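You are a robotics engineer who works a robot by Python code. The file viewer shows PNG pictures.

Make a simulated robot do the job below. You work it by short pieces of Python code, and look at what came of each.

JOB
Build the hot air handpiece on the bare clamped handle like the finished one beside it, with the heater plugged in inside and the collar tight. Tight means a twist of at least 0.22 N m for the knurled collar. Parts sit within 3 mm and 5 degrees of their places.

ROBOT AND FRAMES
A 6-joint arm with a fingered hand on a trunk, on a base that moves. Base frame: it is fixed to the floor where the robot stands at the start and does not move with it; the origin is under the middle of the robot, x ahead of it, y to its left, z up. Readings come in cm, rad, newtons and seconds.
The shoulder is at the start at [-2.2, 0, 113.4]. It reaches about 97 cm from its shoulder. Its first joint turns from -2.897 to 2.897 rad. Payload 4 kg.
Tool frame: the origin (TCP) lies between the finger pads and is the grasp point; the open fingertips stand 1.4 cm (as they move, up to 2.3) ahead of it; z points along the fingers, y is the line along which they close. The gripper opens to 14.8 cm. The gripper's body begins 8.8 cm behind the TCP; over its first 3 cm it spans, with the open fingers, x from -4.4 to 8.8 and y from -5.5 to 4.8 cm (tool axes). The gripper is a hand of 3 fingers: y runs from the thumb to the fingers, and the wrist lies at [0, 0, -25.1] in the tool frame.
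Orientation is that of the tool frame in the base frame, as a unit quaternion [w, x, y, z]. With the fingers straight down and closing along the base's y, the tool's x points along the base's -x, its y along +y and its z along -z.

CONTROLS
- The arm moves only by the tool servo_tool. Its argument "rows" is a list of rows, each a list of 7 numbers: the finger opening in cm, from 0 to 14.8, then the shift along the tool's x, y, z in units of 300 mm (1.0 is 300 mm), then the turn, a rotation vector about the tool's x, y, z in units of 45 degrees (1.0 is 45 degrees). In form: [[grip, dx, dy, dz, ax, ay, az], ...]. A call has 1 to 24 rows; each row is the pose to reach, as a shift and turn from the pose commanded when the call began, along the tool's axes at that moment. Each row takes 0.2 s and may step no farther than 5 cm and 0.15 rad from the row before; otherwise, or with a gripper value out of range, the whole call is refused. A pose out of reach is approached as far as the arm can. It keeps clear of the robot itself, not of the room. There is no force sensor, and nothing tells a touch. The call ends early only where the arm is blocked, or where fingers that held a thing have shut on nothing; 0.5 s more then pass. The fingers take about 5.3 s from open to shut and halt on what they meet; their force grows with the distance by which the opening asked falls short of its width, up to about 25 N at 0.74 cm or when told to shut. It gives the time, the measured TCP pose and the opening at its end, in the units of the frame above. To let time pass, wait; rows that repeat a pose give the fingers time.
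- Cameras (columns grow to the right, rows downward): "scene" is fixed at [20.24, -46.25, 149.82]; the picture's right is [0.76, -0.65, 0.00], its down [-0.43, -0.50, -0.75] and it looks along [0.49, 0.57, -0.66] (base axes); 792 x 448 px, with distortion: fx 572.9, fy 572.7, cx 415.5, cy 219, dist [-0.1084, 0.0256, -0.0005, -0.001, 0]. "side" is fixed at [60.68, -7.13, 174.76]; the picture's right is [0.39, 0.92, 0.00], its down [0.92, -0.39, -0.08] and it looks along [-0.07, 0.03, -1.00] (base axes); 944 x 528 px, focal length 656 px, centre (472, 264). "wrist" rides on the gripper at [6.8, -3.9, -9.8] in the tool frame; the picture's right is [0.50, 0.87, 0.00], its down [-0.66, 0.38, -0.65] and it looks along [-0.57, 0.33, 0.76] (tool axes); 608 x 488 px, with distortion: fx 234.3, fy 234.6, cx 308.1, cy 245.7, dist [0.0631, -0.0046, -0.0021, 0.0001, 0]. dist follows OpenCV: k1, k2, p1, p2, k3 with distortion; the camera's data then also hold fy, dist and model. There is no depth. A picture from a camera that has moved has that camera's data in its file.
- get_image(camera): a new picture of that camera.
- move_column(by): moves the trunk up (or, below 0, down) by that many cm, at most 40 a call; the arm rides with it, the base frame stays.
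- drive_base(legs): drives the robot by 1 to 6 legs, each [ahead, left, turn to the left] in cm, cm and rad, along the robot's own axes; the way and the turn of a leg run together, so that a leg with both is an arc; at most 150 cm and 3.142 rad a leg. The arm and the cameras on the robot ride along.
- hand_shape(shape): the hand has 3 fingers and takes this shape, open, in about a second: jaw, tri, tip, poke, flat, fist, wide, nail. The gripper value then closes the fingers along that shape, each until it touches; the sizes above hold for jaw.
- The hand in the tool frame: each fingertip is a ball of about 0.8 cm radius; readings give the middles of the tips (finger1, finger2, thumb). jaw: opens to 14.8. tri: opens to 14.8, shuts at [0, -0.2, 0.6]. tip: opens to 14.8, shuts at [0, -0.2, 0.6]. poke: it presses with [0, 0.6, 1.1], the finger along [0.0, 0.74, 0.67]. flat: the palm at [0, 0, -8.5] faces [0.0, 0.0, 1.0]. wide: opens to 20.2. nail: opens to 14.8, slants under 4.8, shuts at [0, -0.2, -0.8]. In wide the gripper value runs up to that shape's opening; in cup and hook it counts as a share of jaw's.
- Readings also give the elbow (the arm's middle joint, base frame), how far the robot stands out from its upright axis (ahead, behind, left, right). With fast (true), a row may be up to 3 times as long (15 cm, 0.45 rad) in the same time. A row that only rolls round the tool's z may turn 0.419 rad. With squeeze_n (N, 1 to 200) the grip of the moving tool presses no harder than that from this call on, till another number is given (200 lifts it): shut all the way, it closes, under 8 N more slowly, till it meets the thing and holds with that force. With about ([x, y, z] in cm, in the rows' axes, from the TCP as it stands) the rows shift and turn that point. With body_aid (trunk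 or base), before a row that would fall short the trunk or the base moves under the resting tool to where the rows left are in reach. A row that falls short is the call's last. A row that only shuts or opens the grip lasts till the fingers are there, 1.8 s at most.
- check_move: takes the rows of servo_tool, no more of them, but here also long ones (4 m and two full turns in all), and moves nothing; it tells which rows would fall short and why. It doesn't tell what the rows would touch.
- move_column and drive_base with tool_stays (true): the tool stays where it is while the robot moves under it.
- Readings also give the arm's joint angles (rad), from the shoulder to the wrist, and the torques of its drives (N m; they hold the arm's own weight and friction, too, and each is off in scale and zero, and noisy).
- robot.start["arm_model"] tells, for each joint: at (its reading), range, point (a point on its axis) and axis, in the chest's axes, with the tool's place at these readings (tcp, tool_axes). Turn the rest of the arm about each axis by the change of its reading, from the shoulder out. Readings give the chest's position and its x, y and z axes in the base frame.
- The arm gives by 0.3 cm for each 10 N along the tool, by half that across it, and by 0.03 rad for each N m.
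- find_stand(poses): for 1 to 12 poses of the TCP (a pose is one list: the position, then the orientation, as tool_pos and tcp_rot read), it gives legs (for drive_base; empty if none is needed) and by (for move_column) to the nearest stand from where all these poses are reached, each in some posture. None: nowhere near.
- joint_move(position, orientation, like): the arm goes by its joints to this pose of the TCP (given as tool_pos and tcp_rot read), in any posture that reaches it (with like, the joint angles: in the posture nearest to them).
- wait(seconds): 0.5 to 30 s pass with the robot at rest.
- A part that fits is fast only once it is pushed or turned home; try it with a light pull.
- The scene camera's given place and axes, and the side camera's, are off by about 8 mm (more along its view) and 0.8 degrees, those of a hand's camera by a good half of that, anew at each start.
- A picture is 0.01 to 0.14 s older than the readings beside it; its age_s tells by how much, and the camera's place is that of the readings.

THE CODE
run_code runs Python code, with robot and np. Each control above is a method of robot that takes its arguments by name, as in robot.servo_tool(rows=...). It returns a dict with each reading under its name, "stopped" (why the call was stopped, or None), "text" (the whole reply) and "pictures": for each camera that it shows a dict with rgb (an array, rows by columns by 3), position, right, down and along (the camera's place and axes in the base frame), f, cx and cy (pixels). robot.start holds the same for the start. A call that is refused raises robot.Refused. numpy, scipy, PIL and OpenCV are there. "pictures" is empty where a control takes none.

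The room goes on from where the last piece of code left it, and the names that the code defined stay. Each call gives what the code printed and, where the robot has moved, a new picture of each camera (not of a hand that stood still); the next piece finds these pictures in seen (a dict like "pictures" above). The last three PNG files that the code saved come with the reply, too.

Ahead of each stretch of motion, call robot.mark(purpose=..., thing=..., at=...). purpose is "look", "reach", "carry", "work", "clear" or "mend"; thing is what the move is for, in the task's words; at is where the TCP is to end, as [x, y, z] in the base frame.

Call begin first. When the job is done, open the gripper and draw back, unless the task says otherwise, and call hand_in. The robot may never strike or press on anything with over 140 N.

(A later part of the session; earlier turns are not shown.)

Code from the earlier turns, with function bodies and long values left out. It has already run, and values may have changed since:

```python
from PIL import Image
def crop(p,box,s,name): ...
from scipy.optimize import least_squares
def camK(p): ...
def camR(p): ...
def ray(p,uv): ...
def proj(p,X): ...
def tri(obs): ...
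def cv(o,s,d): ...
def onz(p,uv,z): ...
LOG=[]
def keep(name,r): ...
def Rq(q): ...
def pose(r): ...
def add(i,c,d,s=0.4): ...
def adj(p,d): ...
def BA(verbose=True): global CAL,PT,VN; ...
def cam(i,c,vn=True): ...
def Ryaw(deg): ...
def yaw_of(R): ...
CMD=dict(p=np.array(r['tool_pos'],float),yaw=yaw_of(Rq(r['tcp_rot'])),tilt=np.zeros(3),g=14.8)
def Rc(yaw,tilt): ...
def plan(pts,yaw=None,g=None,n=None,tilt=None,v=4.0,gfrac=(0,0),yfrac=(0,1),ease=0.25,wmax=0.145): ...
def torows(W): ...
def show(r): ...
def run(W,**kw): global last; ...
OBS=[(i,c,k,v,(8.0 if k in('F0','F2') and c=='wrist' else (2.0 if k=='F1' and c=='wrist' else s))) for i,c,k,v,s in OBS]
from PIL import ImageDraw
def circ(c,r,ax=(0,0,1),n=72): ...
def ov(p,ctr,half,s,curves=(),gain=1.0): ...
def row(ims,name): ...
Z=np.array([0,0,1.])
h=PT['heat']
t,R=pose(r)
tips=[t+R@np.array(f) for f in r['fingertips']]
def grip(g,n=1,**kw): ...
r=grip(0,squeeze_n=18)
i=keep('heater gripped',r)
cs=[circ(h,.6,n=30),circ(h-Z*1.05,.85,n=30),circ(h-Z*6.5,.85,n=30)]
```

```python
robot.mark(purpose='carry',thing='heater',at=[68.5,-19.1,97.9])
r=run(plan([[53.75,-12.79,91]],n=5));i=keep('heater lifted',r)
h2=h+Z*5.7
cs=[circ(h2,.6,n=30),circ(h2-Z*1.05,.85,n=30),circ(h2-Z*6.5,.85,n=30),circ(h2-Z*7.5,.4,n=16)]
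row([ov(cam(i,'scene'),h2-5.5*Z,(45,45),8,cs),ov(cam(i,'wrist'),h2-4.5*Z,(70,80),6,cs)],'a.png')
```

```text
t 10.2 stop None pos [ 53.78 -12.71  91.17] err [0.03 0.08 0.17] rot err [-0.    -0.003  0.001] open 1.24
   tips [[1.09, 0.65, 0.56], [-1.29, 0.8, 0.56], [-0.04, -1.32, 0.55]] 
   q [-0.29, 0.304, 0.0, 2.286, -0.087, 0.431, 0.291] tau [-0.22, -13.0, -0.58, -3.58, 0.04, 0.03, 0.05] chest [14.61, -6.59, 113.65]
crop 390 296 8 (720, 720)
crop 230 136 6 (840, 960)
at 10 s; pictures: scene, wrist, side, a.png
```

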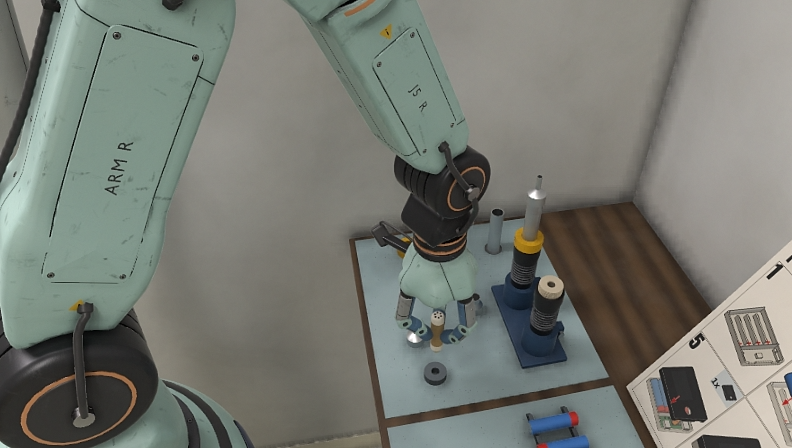

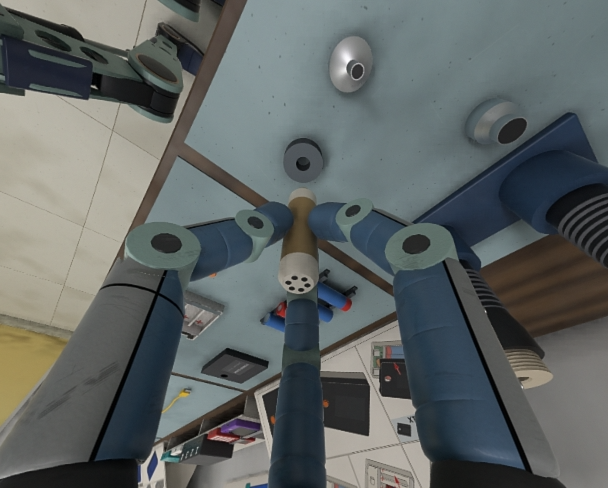

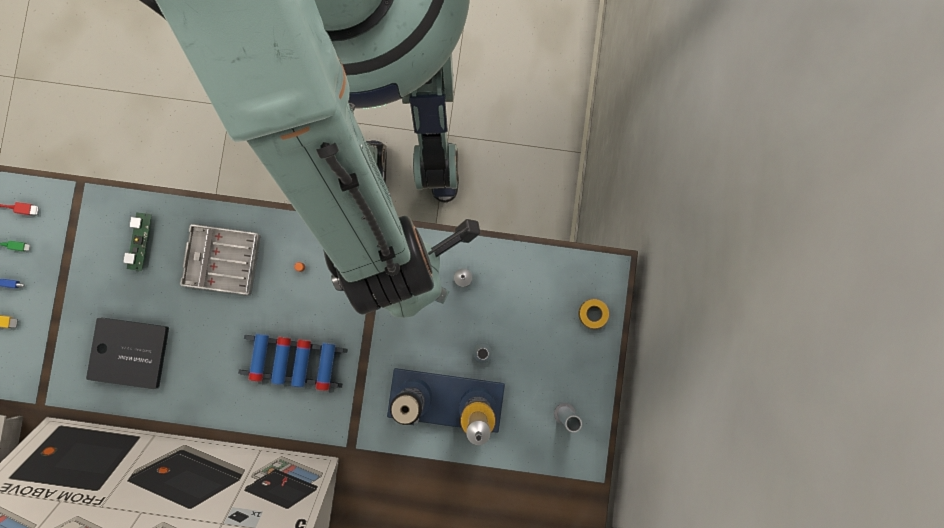

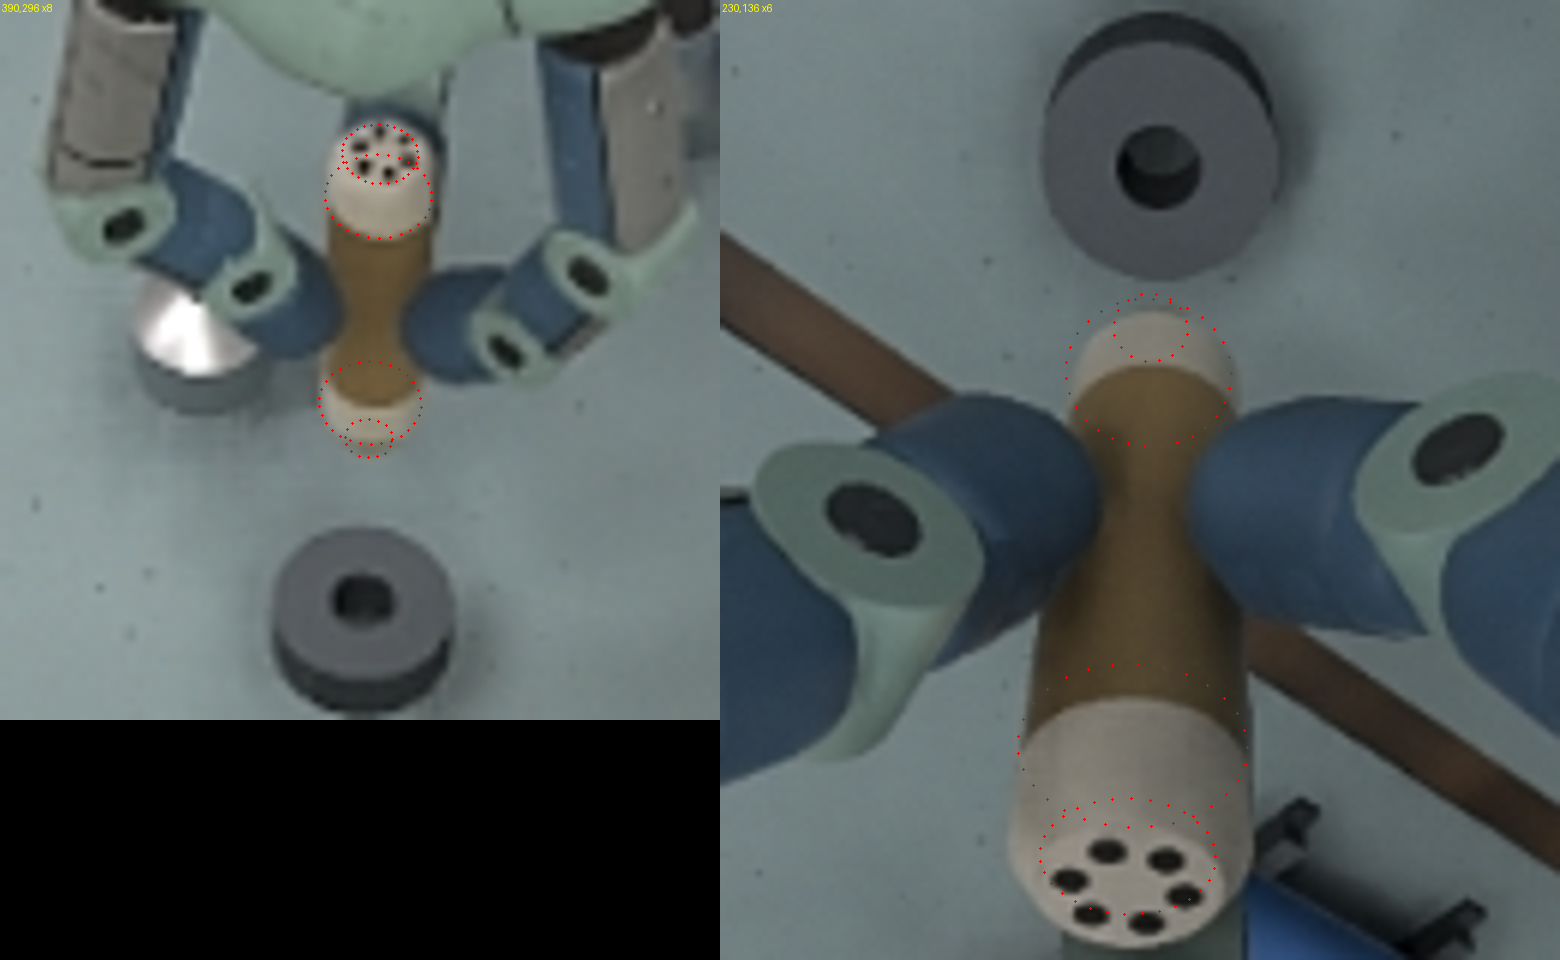

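```python
add(4,'wrist',cv((230,136),6,dict(stand=(1158.5-720,167.5))));add(4,'scene',cv((390,296),8,dict(stand=(363,601))))
add(4,'wrist',dict(noz=(357.5,70.5),wide=(511.5,130.7)),0.9)
CMD['p']=CMD['p']+np.array([.03,.02,.09])
r=run(plan([[56.5,-14,98.5],[63,-16.8,101.6],[68.45,-19.15,101.2]],n=10));i=keep('heater over handle',r)
t,R=pose(r);h2=t+Z*2.65;H=PT['hole']
cs=[circ(h2,.6,n=30),circ(h2-Z*1.05,.85,n=30),circ(h2-Z*6.5,.85,n=30),circ(H,.5,n=20),circ(H,1.62,n=40)]
row([ov(cam(i,'scene'),h2-5.5*Z,(45,55),8,cs),ov(cam(i,'wrist'),h2-4.5*Z,(70,85),6,cs)],'a.png')
```

```text
t 12.6 stop None pos [ 68.43 -19.14 101.19] err [-0.02  0.01 -0.01] rot err [-0.002 -0.001  0.001] open 1.25
   tips [[1.09, 0.65, 0.56], [-1.34, 0.68, 0.66], [-0.04, -1.32, 0.55]] 
   q [-0.209, 0.412, 0.0, 1.67, -0.033, 0.935, 0.152] tau [-0.46, -17.94, -0.55, -6.19, -0.02, -0.1, 0.07] chest [14.61, -6.59, 113.65]
crop 510 205 8 (720, 880)
crop 229 130 6 (840, 1020)
at 13 s; pictures: scene, wrist, side, a.png
```

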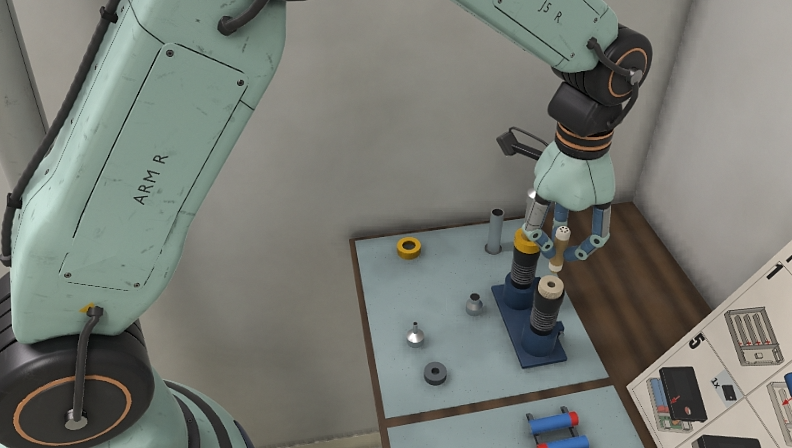

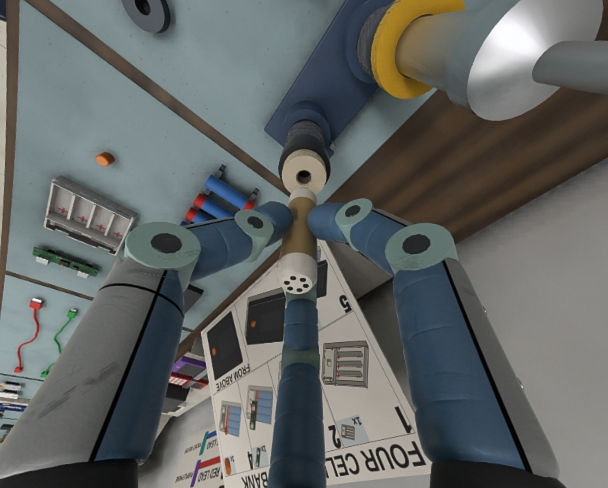

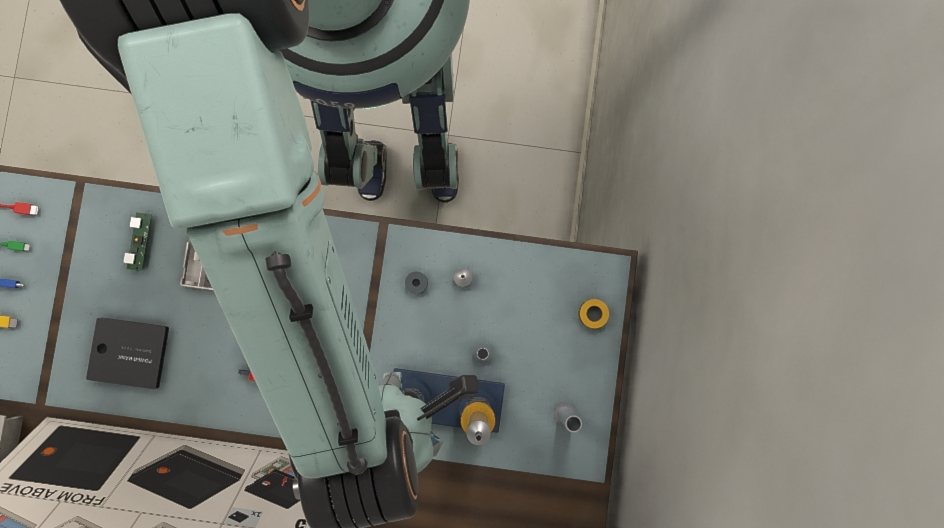

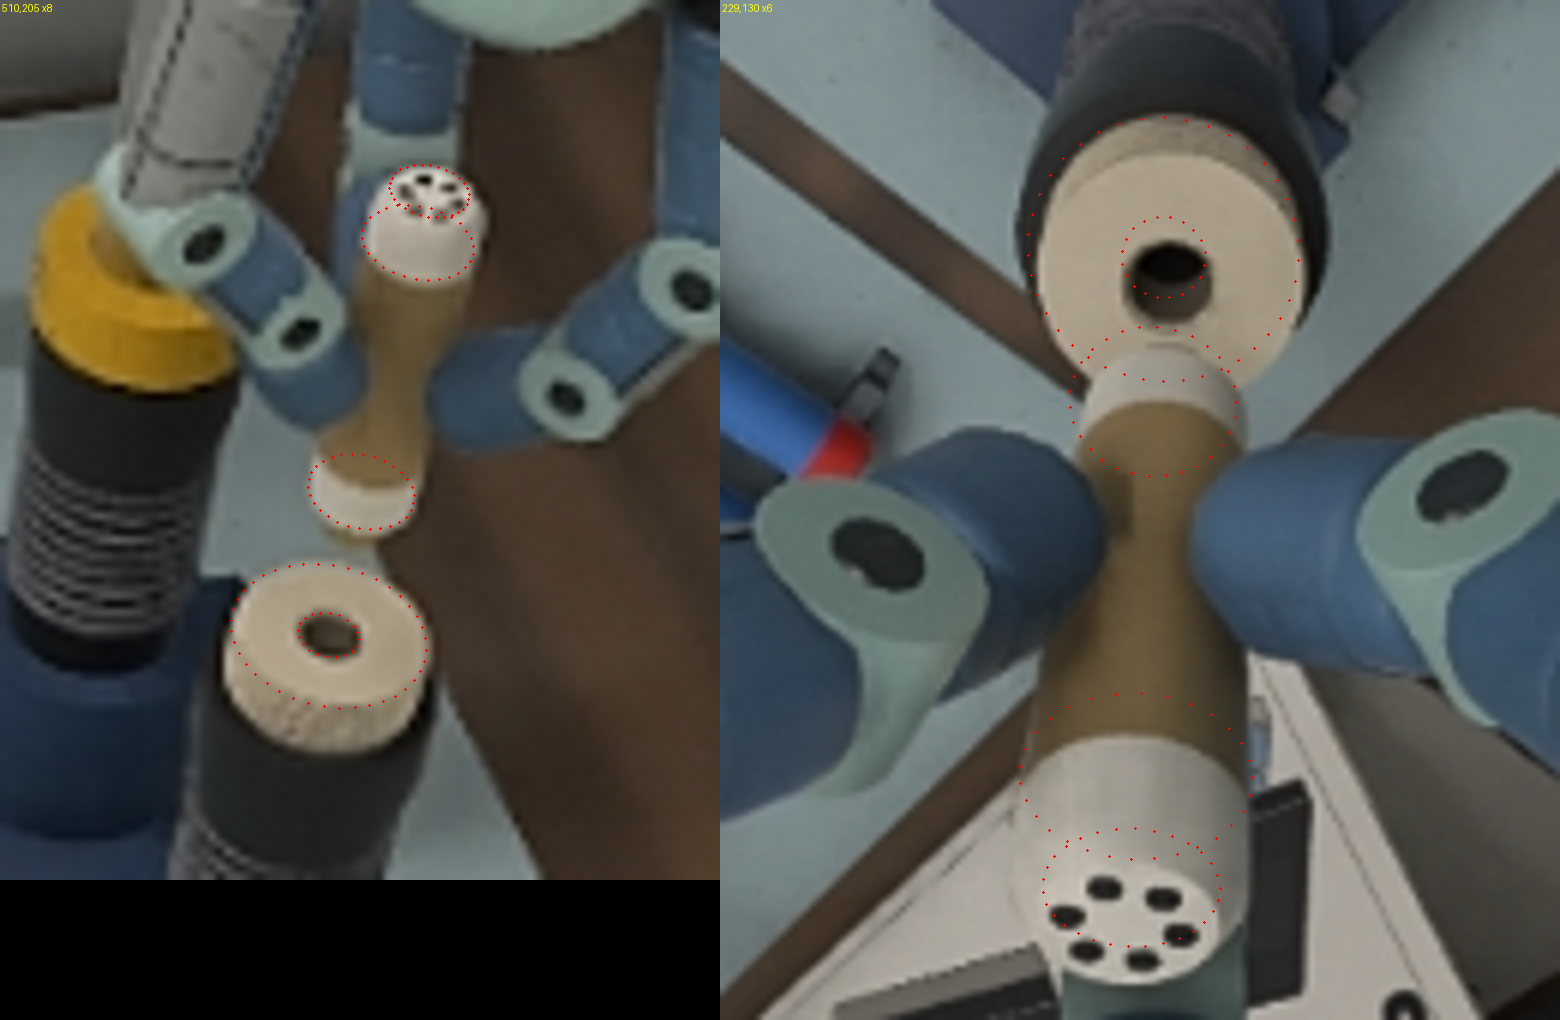

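```python
print([(j,l['name']) for j,l in enumerate(LOG)])
OBS=[(5 if i==4 else i,c,k,v,s) for i,c,k,v,s in OBS]
def ovp(p,uv,half,s):
    x0,y0=int(uv[0]-half),int(uv[1]-half)
    im=Image.fromarray(p['rgb']).crop((x0,y0,x0+2*half,y0+2*half)).resize((2*half*s,2*half*s),Image.BICUBIC)
    ImageDraw.Draw(im).text((2,2),f'{x0},{y0} x{s}',fill=(255,255,0));print('crop',x0,y0,s,im.size);return im
def blob(p,uv,half,fn):
    x0,y0=max(0,int(uv[0]-half)),max(0,int(uv[1]-half));a=p['rgb'][y0:y0+2*half+1,x0:x0+2*half+1].astype(float)
    w=np.clip(fn(a),0,1);yy,xx=np.mgrid[:a.shape[0],:a.shape[1]]
    return np.array([(w*xx).sum()/w.sum()+x0,(w*yy).sum()/w.sum()+y0])
org=lambda a:((a[...,0]-a[...,2])/(a.sum(2)+10)+0.0)/0.3
for j,c,uv in [(0,'side',(299,267)),(0,'wrist',(88,71)),(1,'wrist',(288,60)),(2,'wrist',(215,264)),(3,'wrist',(192,311)),(6,'wrist',(105,159))]:
    b=blob(LOG[j]['pics'][c],uv,13,org);print(j,c,b);add(j,c,dict(org=b),0.6)
add(6,'wrist',cv((229,130),6,dict(hole=(1168.5-720,283),ht6=(1123.5-720,925))))
add(6,'scene',cv((510,205),8,dict(ht6=(431,198))))
add(5,'wrist',cv((230,136),6,dict(ht5=(1127.5-720,888))));add(5,'scene',cv((390,296),8,dict(ht5=(384,153))))
add(4,'wrist',cv((229,158),6,dict(ht4=(1139.5-720,754.5))));add(4,'scene',cv((390,312),8,dict(ht4=(378,242.5))))
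add(6,'wrist',dict(pC=(264,129)),1.0)
BA()
W6=LOG[6]['pics']['wrist']
row([ovp(W6,(146,25),35,7),ovp(W6,(280,130),30,8),ovp(LOG[5]['pics']['wrist'],(355,68),25,9)],'a.png')
row([ovp(LOG[5]['pics']['wrist'],(505,125),30,8),ovp(LOG[3]['pics']['wrist'],(375,85),30,8)],'b.png')
```

```text
[(0, 'start'), (1, 'drive'), (2, 'above heater'), (3, 'at heater'), (4, 'heater gripped'), (5, 'heater lifted'), (6, 'heater over handle')]
0 side [299.088 266.431]
0 wrist [88.316 70.555]
1 wrist [287.328  60.189]
2 wrist [214.741 263.568]
3 wrist [192.115 311.61 ]
6 wrist [104.582 158.644]
0 scene heat(0.1,0.5) noz(0.2,-0.0) wide(0.2,-0.2) col(0.1,0.2) tube(0.2,0.0) hole(1.1,-0.3) mtip(0.2,-0.4) pA(-0.7,-2.3) pB(-0.1,-0.7) pC(-14.5,1.7) F0(1.7,0.6) F2(-1.4,1.1) F1(-0.0,1.2)
0 side heat(0.4,0.2) noz(0.1,0.4) wide(0.2,0.1) col(0.2,-0.2) tube(0.0,-0.1) hole(-0.5,1.7) mtip(0.0,-0.2) pA(-1.1,-0.6) pB(-0.9,-0.1) pC(0.6,-16.7) F2(1.6,-1.2) F1(0.6,-1.8) org(-0.5,2.4)
0 wrist heat(0.9,0.0) noz(0.1,0.3) wide(-0.0,0.2) col(-0.2,0.4) tube(0.1,0.2) hole(-1.9,0.2) pA(-2.1,0.7) pB(-0.4,1.0) pC(5.4,-4.3) org(-1.6,-0.3)
1 wrist heat(-0.1,-0.2) noz(-0.1,0.3) wide(0.3,-0.0) col(-0.1,-0.1) tube(-0.0,-0.1) hole(-0.2,0.8) mtip(-0.1,-0.3) pA(0.7,-0.4) pB(0.5,0.0) pC(6.7,-7.5) F1(2.2,1.2) F0(-8.3,3.1) F2(11.5,0.9) org(-1.2,0.6)
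1 scene F0(0.7,-1.5) F2(-1.1,-2.3)
1 side F0(-0.3,-0.1) F1(-1.0,-1.1)
2 wrist heat(0.1,0.0) noz(-0.3,0.1) wide(-0.2,0.1) pB(-0.2,-0.2) F2(6.4,2.5) F0(-4.9,7.4) F1(-0.3,-0.4) org(1.1,-0.9)
2 scene F0(1.7,2.5) F1(0.1,1.2) F2(2.1,1.6)
3 wrist heat(-0.1,0.3) noz(0.2,-0.3) org(0.7,-0.9)
5 wrist stand(-0.3,-0.2) noz(-0.8,-0.3) wide(0.1,-0.4) ht5(0.2,0.1)
5 scene stand(0.6,-0.2) ht5(-0.6,0.4)
6 wrist org(-3.0,-2.0) hole(-1.3,-1.6) ht6(-0.1,-0.2) pC(24.2,23.9)
6 scene ht6(0.5,-0.3)
4 wrist ht4(0.1,0.1)
4 scene ht4(-0.3,0.2)
cost 1048.5331684307077
scene [ 0.803 -0.249  0.476  0.009  0.001  0.015] [0.168 0.17  0.142 0.003 0.002 0.002]
side [-0.188  0.985  0.177  0.008  0.003 -0.003] [0.221 0.228 0.19  0.003 0.003 0.002]
wrist [ 0.219 -0.373  0.712 -0.011  0.002  0.011] [0.057 0.071 0.078 0.002 0.002 0.002]
0 [ 0.012  0.037 -0.047 -0.001 -0.001 -0.001]
1 [ 0.014 -0.026  0.041  0.003  0.002 -0.002]
2 [-0.065  0.013  0.137 -0.    -0.001 -0.001]
3 [ 0.052  0.006 -0.011  0.002  0.003  0.001]
4 [ 0.034  0.02  -0.002 -0.     0.001 -0.   ]
5 [-0.019 -0.03  -0.038  0.002 -0.001 -0.002]
6 [-0.022 -0.029 -0.069 -0.007 -0.002  0.007]
col [67.245  8.822 82.391] [0.107 0.099 0.168]
heat [ 53.612 -12.68   88.075] [0.046 0.048 0.09 ]
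hole [ 68.398 -19.182  94.109] [0.062 0.06  0.104]
ht4 [ 53.684 -12.697  88.195] [0.061 0.068 0.099]
ht5 [ 53.571 -12.773  93.886] [0.055 0.064 0.089]
ht6 [ 68.209 -19.348 103.981] [0.063 0.074 0.088]
mtip [ 72.884 -11.514 105.391] [0.085 0.073 0.103]
noz [55.519 -6.254 84.737] [0.056 0.053 0.12 ]
org [ 45.159 -27.453  80.666] [0.058 0.064 0.118]
pA [ 63.329 -20.145  81.651] [0.113 0.095 0.152]
pB [71.342 -6.693 81.636] [0.126 0.089 0.155]
pC [ 67.183 -22.531  81.707] [0.099 0.09  0.154]
stand [ 53.64  -12.681  81.714] [0.06  0.061 0.127]
tube [78.699 -0.505 89.146] [0.113 0.09  0.149]
wide [66.311 -7.794 83.738] [0.081 0.063 0.125]
crop 111 -10 7 (490, 490)
crop 250 100 8 (480, 480)
crop 330 43 9 (450, 450)
crop 475 95 8 (480, 480)
crop 345 55 8 (480, 480)
at 13 s; pictures: a.png, b.png
```

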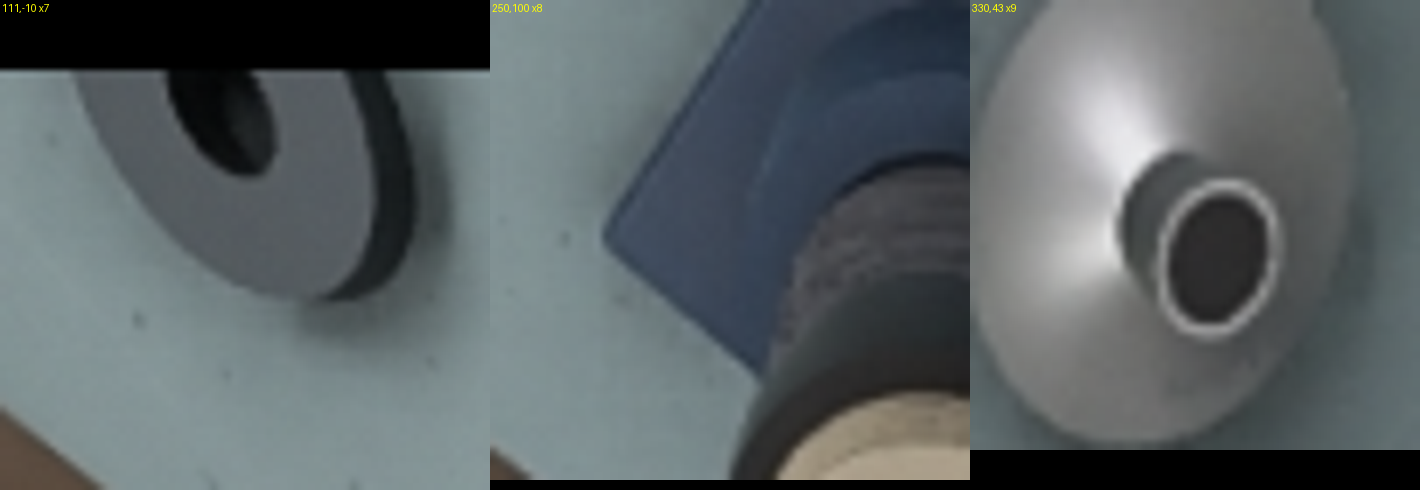

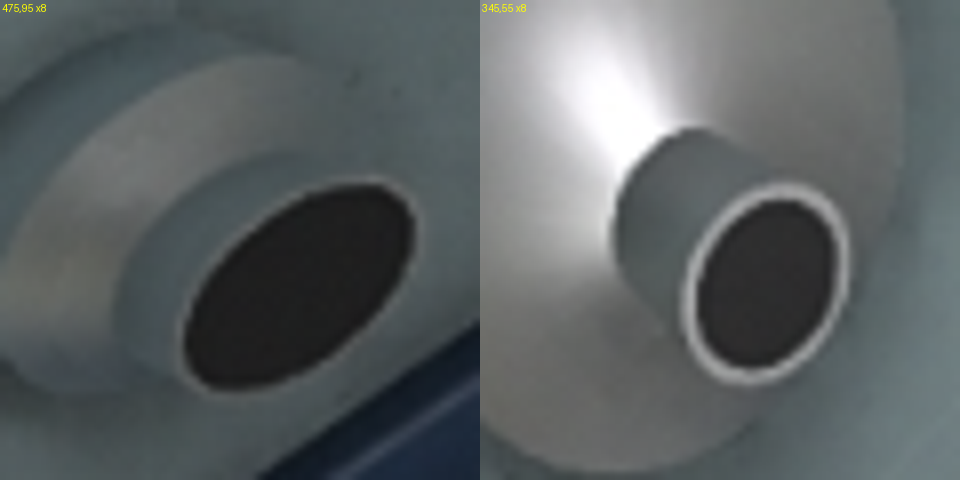

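```python
OBS=[o for o in OBS if not (o[0]==6 and o[2]=='pC') and not (o[0] in (3,5) and o[2] in('noz','wide'))]
add(6,'wrist',cv((250,100),8,dict(pA=(603-490,241))),0.7)
add(5,'wrist',cv((330,43),9,dict(noz=(1218-970,259))));add(5,'wrist',cv((475,95),8,dict(wide=(297,287))));add(3,'wrist',cv((345,55),8,dict(noz=(767-480,284))))
BA()
for j in (3,4,5,6):
    t,R=pose(LOG[j]['r']);print(j,R.T@(PT['heat' if j==3 else 'ht%d'%j]-t), R.T@(LOG[j]['pics']['wrist']['position']-t))
```

```text
0 scene heat(0.1,0.0) noz(-0.1,-0.0) wide(0.1,-0.1) col(-0.2,0.1) tube(0.1,-0.0) hole(-0.1,0.2) mtip(0.1,0.0) pA(0.2,-0.9) pB(0.2,-0.2) pC(0.3,0.0) F0(1.3,-0.7) F2(-1.0,0.8) F1(-0.3,-0.2)
0 side heat(-0.0,-0.1) noz(-0.1,0.0) wide(0.2,-0.0) col(0.0,-0.0) tube(-0.1,-0.0) hole(-0.0,0.1) mtip(0.0,-0.1) pA(-0.3,0.3) pB(-0.4,0.3) pC(0.2,-0.1) F2(1.3,-0.1) F1(-0.0,-0.8) org(-0.1,0.2)
0 wrist heat(0.3,-0.0) noz(0.2,0.0) wide(0.1,-0.0) col(-0.1,0.3) tube(0.2,-0.0) hole(-1.4,-0.8) pA(-0.7,-0.3) pB(0.1,0.5) pC(0.1,-0.3) org(-0.3,0.1)
1 wrist heat(-0.1,-0.2) noz(-0.0,0.1) wide(0.1,0.1) col(-0.2,-0.0) tube(0.0,0.1) hole(0.2,0.2) mtip(-0.0,0.0) pA(-0.1,-0.5) pB(0.0,0.0) pC(0.0,0.1) F1(1.2,0.7) F0(-6.7,-0.8) F2(7.9,-4.0) org(0.0,-0.2)
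1 scene F0(1.1,-1.2) F2(-1.1,-1.1)
1 side F0(-0.2,1.0) F1(-0.4,-0.9)
2 wrist heat(0.1,0.0) noz(-0.0,0.4) wide(-0.1,-0.0) pB(-0.5,-0.7) F2(3.0,-0.5) F0(-6.9,5.2) F1(-2.6,-1.4) org(0.4,-0.3)
2 scene F0(0.3,1.2) F1(-1.4,0.1) F2(0.8,0.2)
3 wrist heat(-0.0,0.1) org(0.0,0.1) noz(0.1,-0.1)
5 wrist stand(0.0,0.0) ht5(0.0,0.0) noz(-0.1,-0.2) wide(0.0,0.1)
5 scene stand(-0.1,0.0) ht5(-0.0,0.0)
6 wrist org(-0.3,-0.1) hole(0.0,-0.1) ht6(-0.0,-0.0) pA(-0.1,-0.3)
6 scene ht6(0.1,-0.1)
4 wrist ht4(0.0,0.0)
4 scene ht4(-0.1,0.0)
cost 29.907826381791565
scene [ 0.27  -0.843  0.442 -0.001  0.009  0.009] [0.167 0.169 0.142 0.002 0.002 0.002]
side [ 0.19  -0.092 -0.21  -0.007 -0.001 -0.003] [0.222 0.227 0.19  0.003 0.003 0.002]
wrist [ 0.424 -0.256  0.889 -0.003 -0.006  0.002] [0.057 0.07  0.079 0.002 0.002 0.002]
0 [ 0.019  0.008 -0.007 -0.001  0.001  0.   ]
1 [ 0.017  0.009  0.001 -0.001  0.    -0.   ]
2 [-0.028  0.06   0.119 -0.002 -0.001 -0.   ]
3 [ 0.028 -0.006 -0.04   0.     0.001  0.   ]
4 [ 0.008  0.005 -0.    -0.     0.    -0.   ]
5 [-0.01  -0.026 -0.029  0.001 -0.     0.   ]
6 [-0.024 -0.057 -0.029  0.002 -0.002  0.   ]
col [67.627  8.837 81.595] [0.108 0.099 0.17 ]
heat [ 53.735 -12.864  87.928] [0.046 0.048 0.091]
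hole [ 68.488 -19.233  93.873] [0.062 0.06  0.105]
ht4 [ 53.822 -12.909  87.995] [0.061 0.068 0.1  ]
ht5 [ 53.741 -12.931  93.758] [0.053 0.062 0.088]
ht6 [ 68.367 -19.333 103.843] [0.063 0.074 0.089]
mtip [ 73.067 -11.498 105.166] [0.086 0.074 0.104]
noz [55.674 -6.402 84.317] [0.055 0.052 0.121]
org [ 45.147 -27.542  80.782] [0.058 0.064 0.118]
pA [ 63.843 -20.474  80.78 ] [0.083 0.079 0.151]
pB [71.892 -6.812 80.783] [0.126 0.09  0.154]
pC [ 69.74  -23.908  80.784] [0.128 0.104 0.155]
stand [ 53.72  -12.882  81.34 ] [0.058 0.06  0.127]
tube [79.168 -0.509 88.535] [0.115 0.09  0.151]
wide [66.634 -7.944 83.206] [0.081 0.063 0.125]
3 [-0.098 -0.041 -2.538] [ 6.735 -3.88  -9.704]
4 [-0.095  0.071 -2.595] [ 6.738 -3.87  -9.704]
5 [-0.22   0.046 -2.588] [ 6.709 -3.864 -9.758]
6 [-0.206  0.011 -2.652] [ 6.689 -3.799 -9.824]
at 13 s; pictures: none, as the robot has not moved
```

```python
from scipy.ndimage import map_coordinates
def arc(c,r,a0,a1,n=24):
    a=np.radians(np.linspace(a0,a1,n));return np.array(c)+r*np.c_[np.cos(a),np.sin(a),0*a]
def edges(p,c,r,a0,a1,w=2.5,n=24):
    u=proj(p,arc(c,r,a0,a1,n));u2=proj(p,arc(c,r,a0+.5,a1+.5,n));tg=u2-u;tg/=np.linalg.norm(tg,axis=1)[:,None];nn=np.c_[tg[:,1],-tg[:,0]]
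    s=np.arange(-w-1,w+1.01,.1);out=[];im=p['rgb'].astype(float)
    Q=u[:,None]+s[None,:,None]*nn[:,None]
    V=np.stack([map_coordinates(im[...,k],[Q[...,1],Q[...,0]],order=3) for k in range(3)],-1)
    for q,v in zip(Q,V):
        g=np.linalg.norm(v[10:]-v[:-10],axis=1);k=np.argmax(g[5:-5])+10;out.append(q[k])
    return np.array(out)
def fitcirc(views,c,r,fixr=False,fixz=False,ws=(3,1.5,1.2)):
    c=np.array(c,float);z0=c[2];r0=r
    for w in ws:
        E=[(p,edges(p,c,r,a0,a1,w)) for p,a0,a1 in views]
        def f(x):
            res=[]
            for p,e in E:
                u=proj(p,arc(x[:3],x[3],0,360,361));d=np.linalg.norm(e[:,None]-u[None,:-1],axis=2);k=d.argmin(1)
                tg=u[k+1]-u[k];tg/=np.linalg.norm(tg,axis=1)[:,None];dd=e-u[k];res+=list(dd[:,0]*tg[:,1]-dd[:,1]*tg[:,0])
            return np.array(res)
        free=[0,1]+([] if fixz else [2])+([] if fixr else [3]);x=np.r_[c,r]
        def g(y):
            xx=x.copy();xx[free]=y;return f(xx)
        s=least_squares(g,x[free],loss='cauchy',f_scale=.3,diff_step=1e-5);x[free]=s.x;c=x[:3];r=x[3]
    print('circle',c,round(r,3),'med res',np.median(np.abs(s.fun)).round(2));return c,r
sc,wr=cam(6,'scene'),cam(6,'wrist')
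H,_=fitcirc([(sc,0,345),(wr,0,345)],PT['hole'],.52)
cb,rb=fitcirc([(sc,150,270),(wr,40,160)],[68.47,-19.3,98.15],.85)
ct,rt=fitcirc([(sc,150,270),(wr,40,160)],PT['ht6']-Z*1.05,.85)
cb,rb=fitcirc([(sc,150,270),(wr,40,160)],cb,.84,fixr=True)
ax=PT['ht6']-cb;ax/=np.linalg.norm(ax);print(ax,'pin',cb-ax*1.8,'pin-hole',cb-ax*1.8-H)
cs=[circ(H,.52,n=20),circ(cb,rb,n=30),circ(ct,rt,n=30),circ(cb-ax*.8,.84,n=30),circ(cb-ax*1.7,.42,n=20)]
row([ov(sc,cb,(30,40),12,cs),ov(wr,cb+Z*2,(40,80),6,cs)],'a.png')
```

```text
circle [ 68.511 -19.257  93.839] 0.521 med res 0.1
circle [ 68.478 -19.257  98.228] 0.866 med res 0.1
circle [ 68.388 -19.355 102.824] 0.869 med res 0.1
circle [ 68.476 -19.244  98.193] 0.84 med res 0.1
[-0.019 -0.016  1.   ] pin [ 68.511 -19.216  96.394] pin-hole [0.    0.041 2.555]
crop 525 221 12 (720, 960)
crop 260 149 6 (480, 960)
at 13 s; pictures: a.png
```

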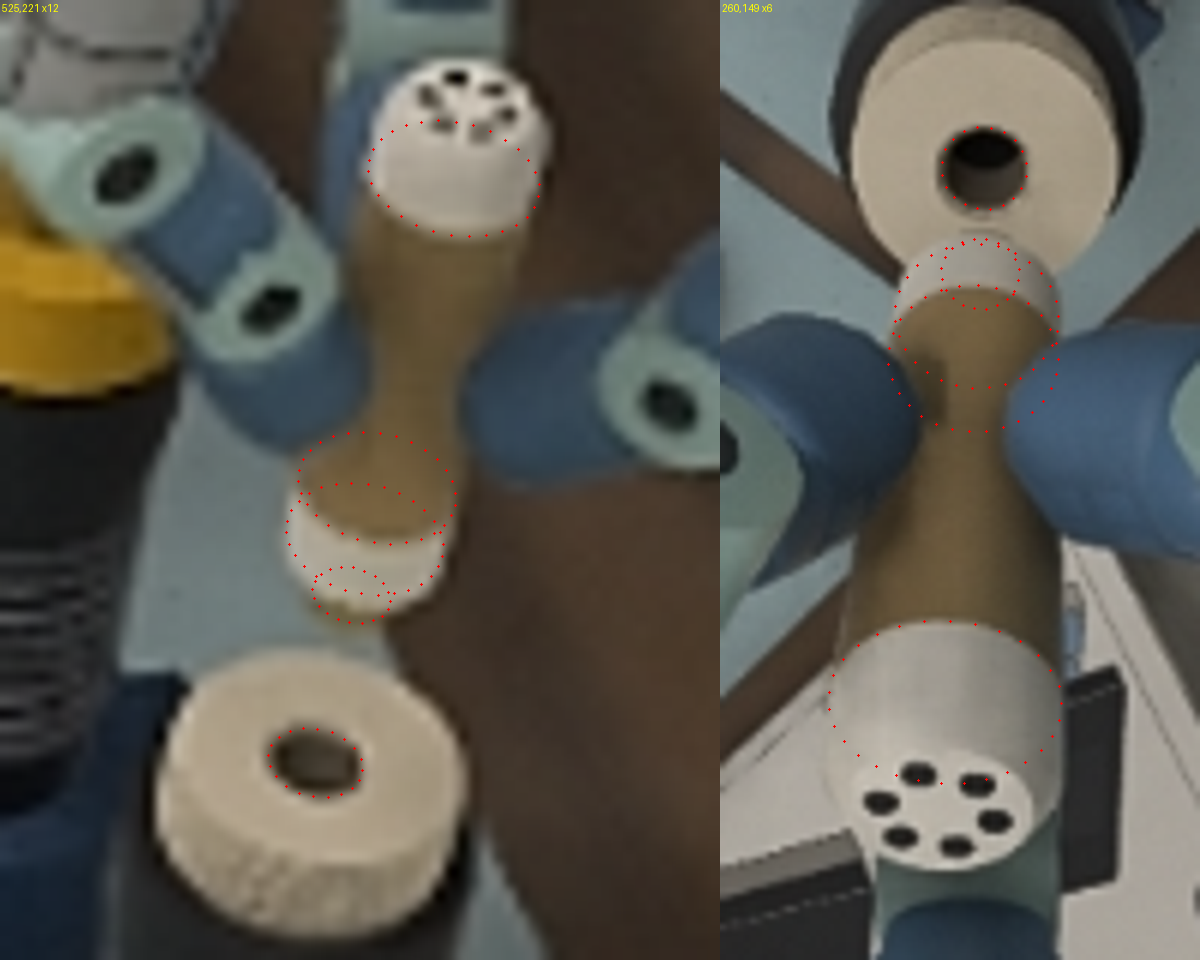

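```python
HOLE=H.copy()
r=run(plan([[68.54,-19.10,98.95]],tilt=[-.015,.018,0],n=4));i=keep('pin at mouth',r)
def heater_fit(i,dz):
    sc,wr=cam(i,'scene'),cam(i,'wrist')
    b,_=fitcirc([(sc,160,260),(wr,45,155)],np.r_[HOLE[:2],98.22+dz],.86,fixr=True)
    t_,_=fitcirc([(sc,150,270),(wr,40,160)],np.r_[HOLE[:2],102.82+dz],.865,fixr=True)
    hh,_=fitcirc([(sc,130,290),(wr,10,190)],HOLE,1.6,fixr=True,ws=(2,1.5,1.2))
    ax=(t_-b)/np.linalg.norm(t_-b);print('ax',ax,'pin-hole',b-ax*1.9-hh)
    cs=[circ(hh,1.6,n=40),circ(b,.86,n=30),circ(t_,.865,n=30)]
    row([ov(sc,b,(35,40),12,cs),ov(wr,b+Z*2,(50,80),6,cs)],'a.png')
fitcirc([(cam(6,'scene'),130,290),(cam(6,'wrist'),10,190)],HOLE,1.6,ws=(2,1.5,1.2))
heater_fit(i,-2.25)
```

```text
t 13.7 stop None pos [ 68.46 -19.07  99.02] err [-0.08  0.03  0.07] rot err [-0.001 -0.005  0.002] open 1.25
   tips [[1.09, 0.65, 0.56], [-1.34, 0.68, 0.66], [-0.04, -1.32, 0.55]] 
   q [-0.22, 0.452, 0.0, 1.677, -0.059, 0.902, 0.18] tau [0.13, -18.39, -0.46, -5.74, 0.02, -0.1, 0.02] chest [14.62, -6.59, 113.65]
circle [ 68.528 -19.287  93.976] 1.626 med res 0.11
circle [ 68.651 -19.28   95.94 ] 0.86 med res 0.1
circle [ 68.625 -19.311 100.58 ] 0.865 med res 0.19
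circle [ 68.607 -19.32   93.902] 1.6 med res 0.47
ax [-0.005 -0.007  1.   ] pin-hole [0.054 0.053 0.139]
crop 519 232 12 (840, 960)
crop 250 149 6 (600, 960)
at 14 s; pictures: scene, wrist, side, a.png
```

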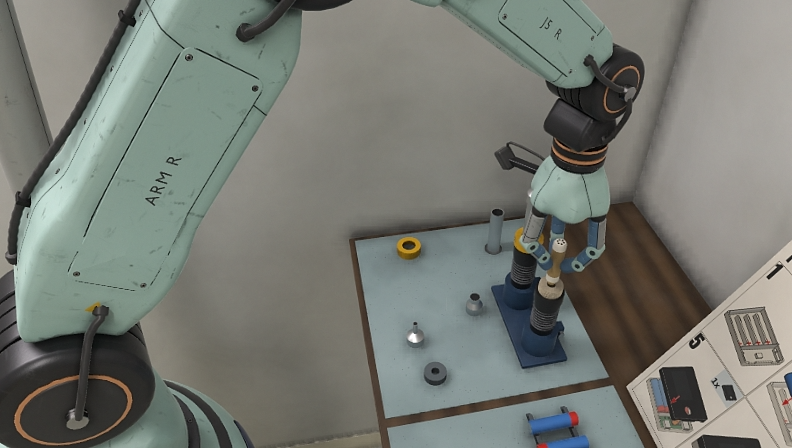

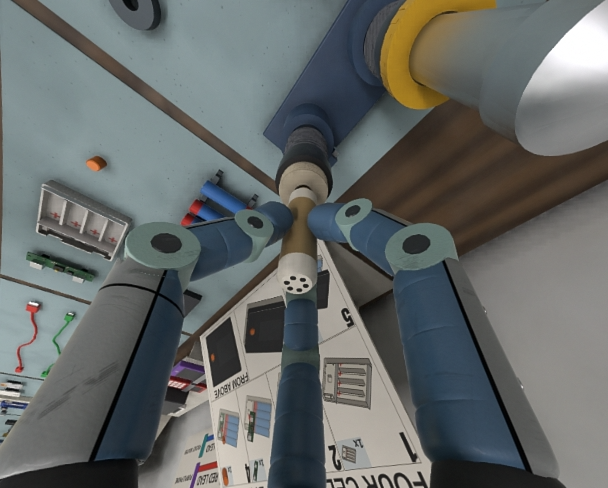

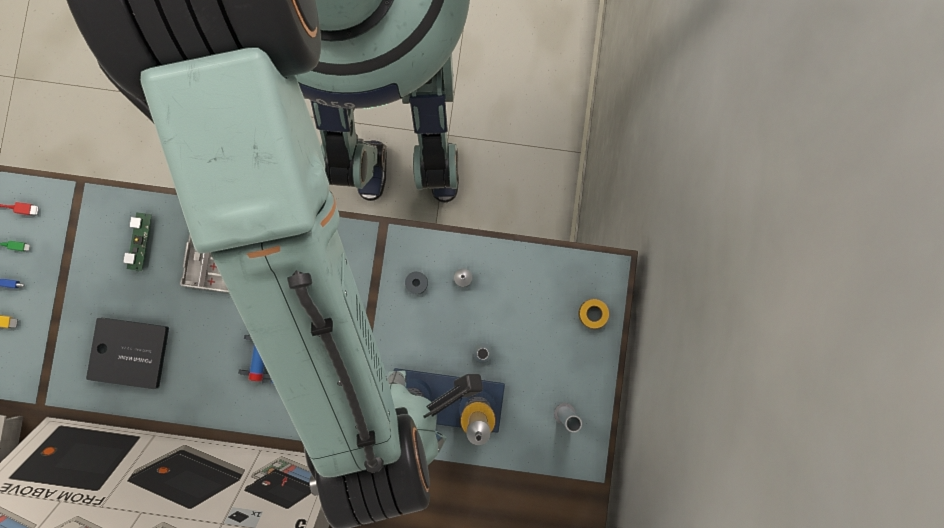

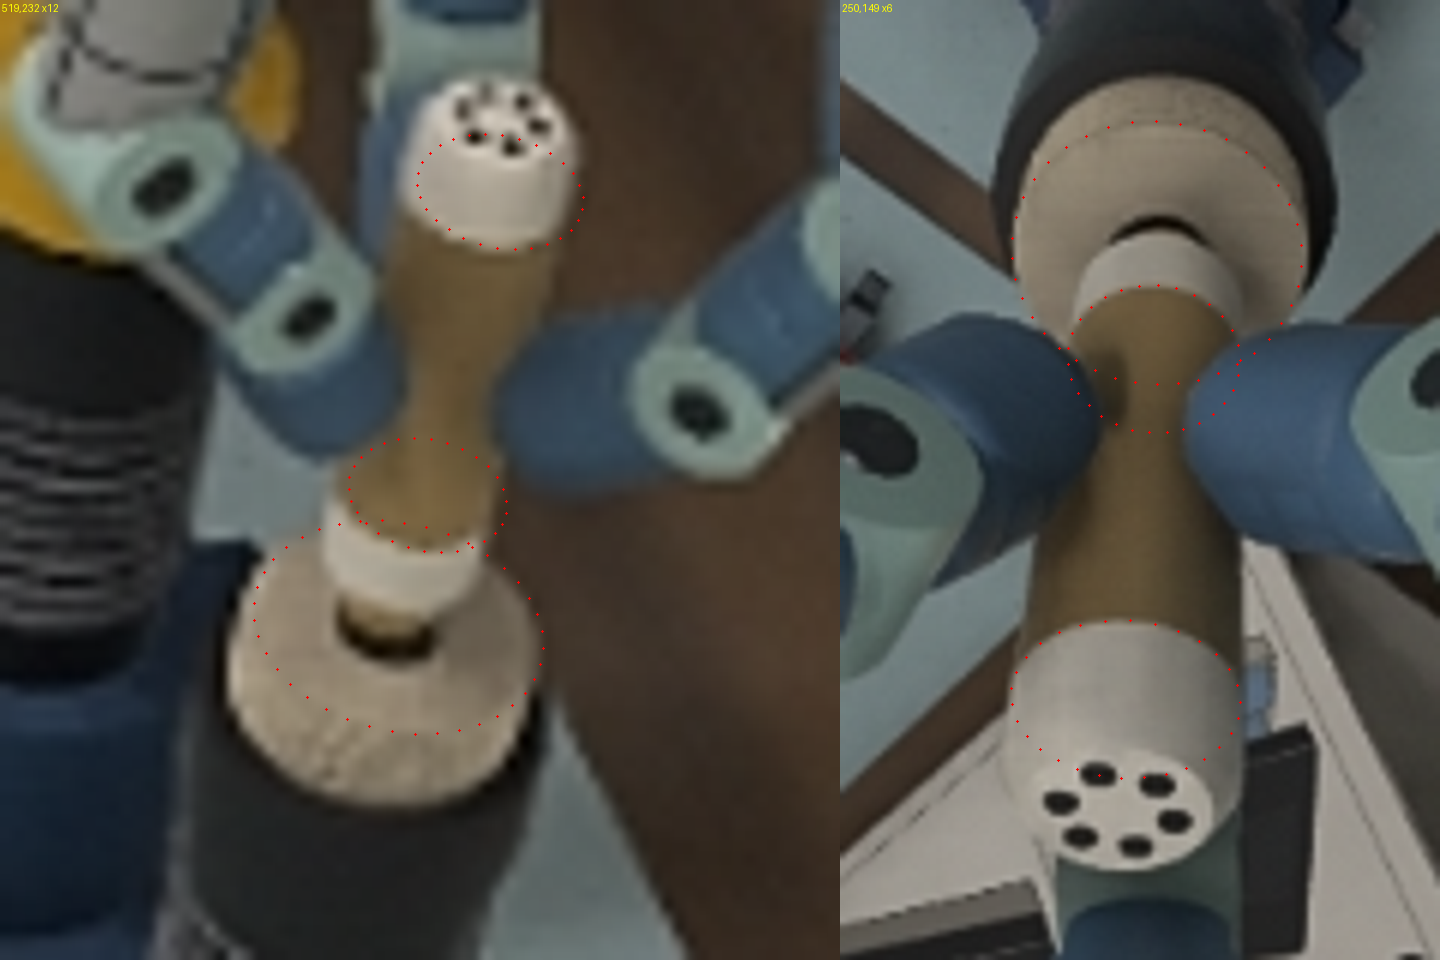

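```python
robot.mark(purpose='work',thing='heater',at=[68.5,-19.14,97.7])
r=run(plan([[68.53,-19.14,97.6]],n=6));i=keep('heater in',r)
def view_h(i,name='a.png'):
    sc,wr=cam(i,'scene'),cam(i,'wrist')
    cs=[circ(HOLE+Z*.05,.86,n=30),circ(HOLE+Z*6.62,.6,n=30)]
    row([ov(sc,HOLE+2*Z,(35,40),12,cs),ov(wr,HOLE+Z*3,(50,80),6,cs)],name)
view_h(i)
```

```text
t 15.4 stop None pos [ 68.47 -19.14  97.94] err [-0.06  0.    0.34] rot err [ 0.    -0.004  0.001] open 1.34
   tips [[1.12, 0.6, 0.46], [-1.24, 0.67, 0.5], [0.03, -1.32, 0.57]] 
   q [-0.216, 0.469, 0.0, 1.682, -0.056, 0.883, 0.178] tau [-0.22, -12.46, -0.57, -2.91, 0.13, -0.13, -0.03] chest [14.49, -6.56, 113.7]
crop 518 233 12 (840, 960)
crop 252 146 6 (600, 960)
at 15 s; pictures: scene, wrist, side, a.png
```

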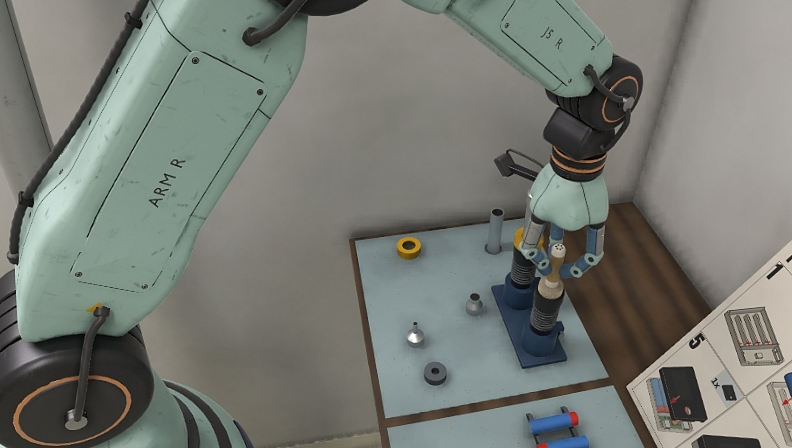

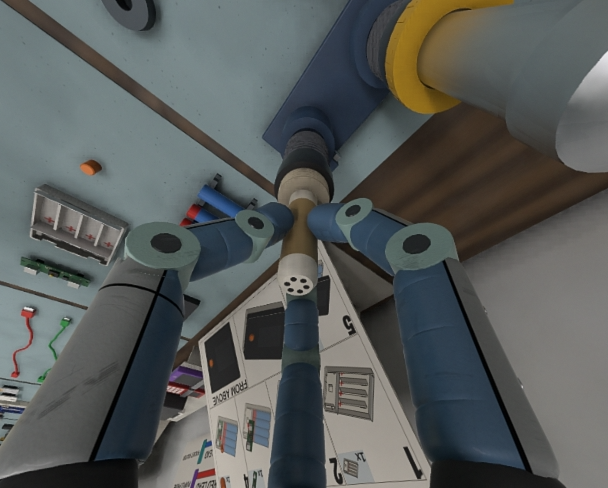

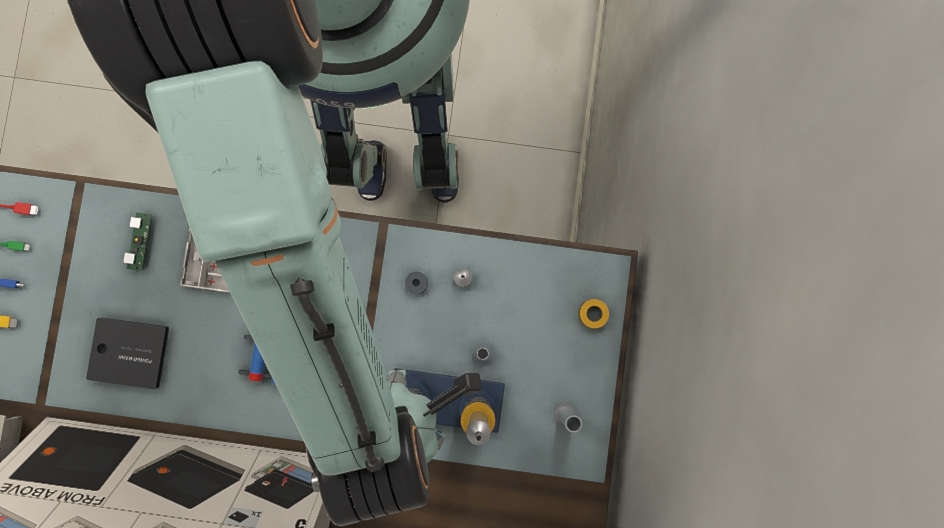

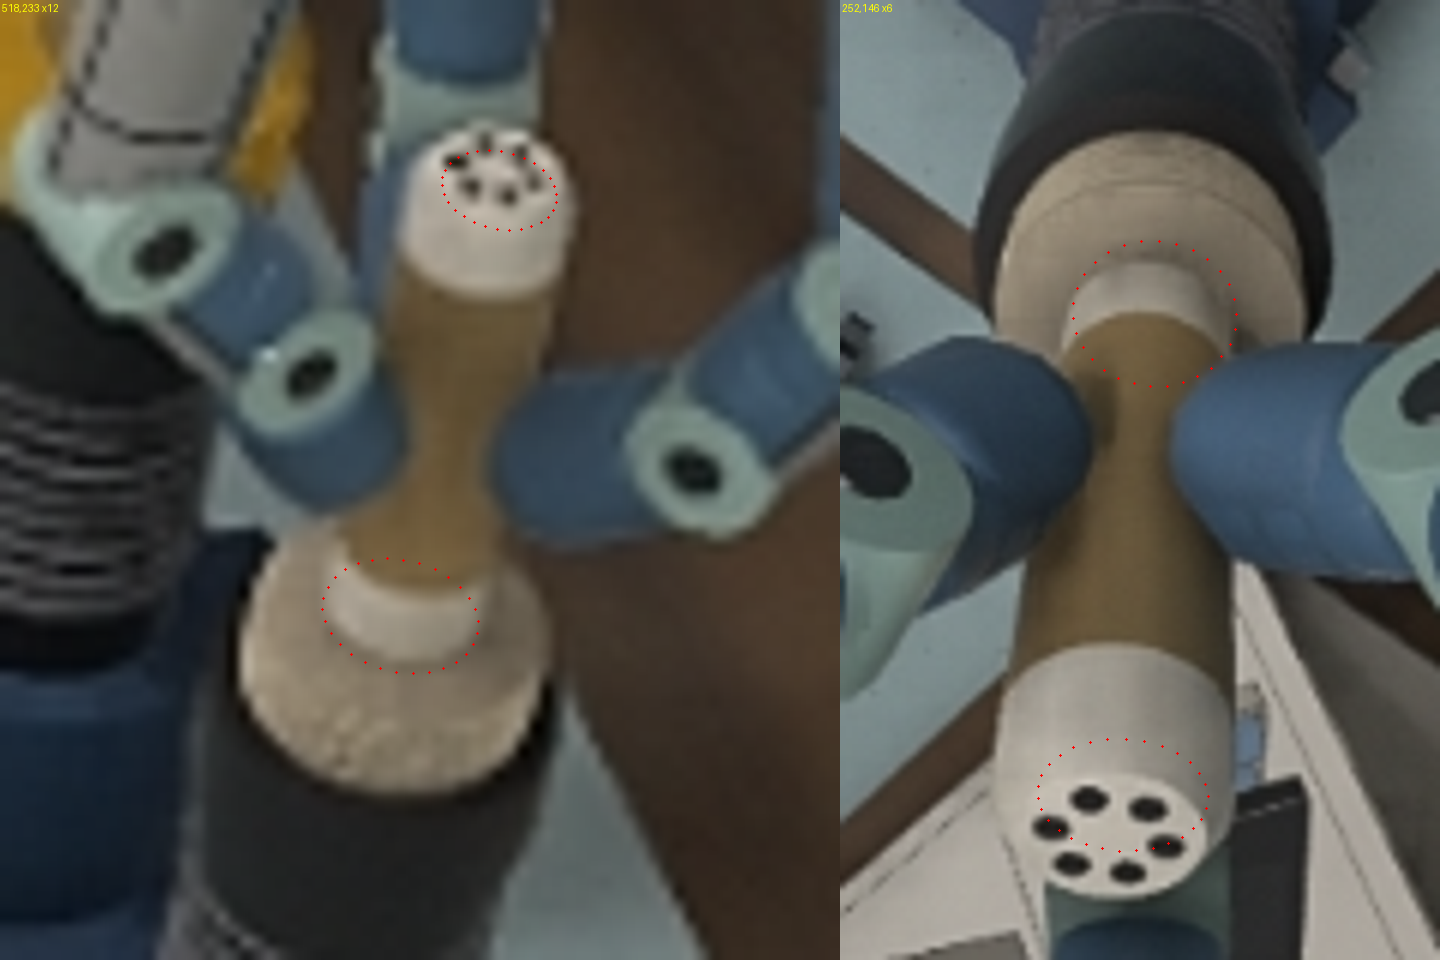

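```python
r=run(plan([[68.56,-19.15,97.0]],n=4),squeeze_n=25);i=keep('heater pressed',r)
view_h(i)
```

```text
t 16.7 stop None pos [ 68.59 -19.18  97.72] err [ 0.03 -0.03  0.72] rot err [ 0.003 -0.004  0.001] open 1.36
   tips [[1.12, 0.6, 0.46], [-1.22, 0.71, 0.49], [0.06, -1.23, 0.48]] 
   q [-0.216, 0.473, 0.0, 1.684, -0.056, 0.876, 0.176] tau [-0.42, -9.6, -0.76, -1.63, 0.2, -0.16, 0.03] chest [14.48, -6.61, 113.74]
crop 518 233 12 (840, 960)
crop 249 148 6 (600, 960)
at 17 s; pictures: scene, wrist, side, a.png
```

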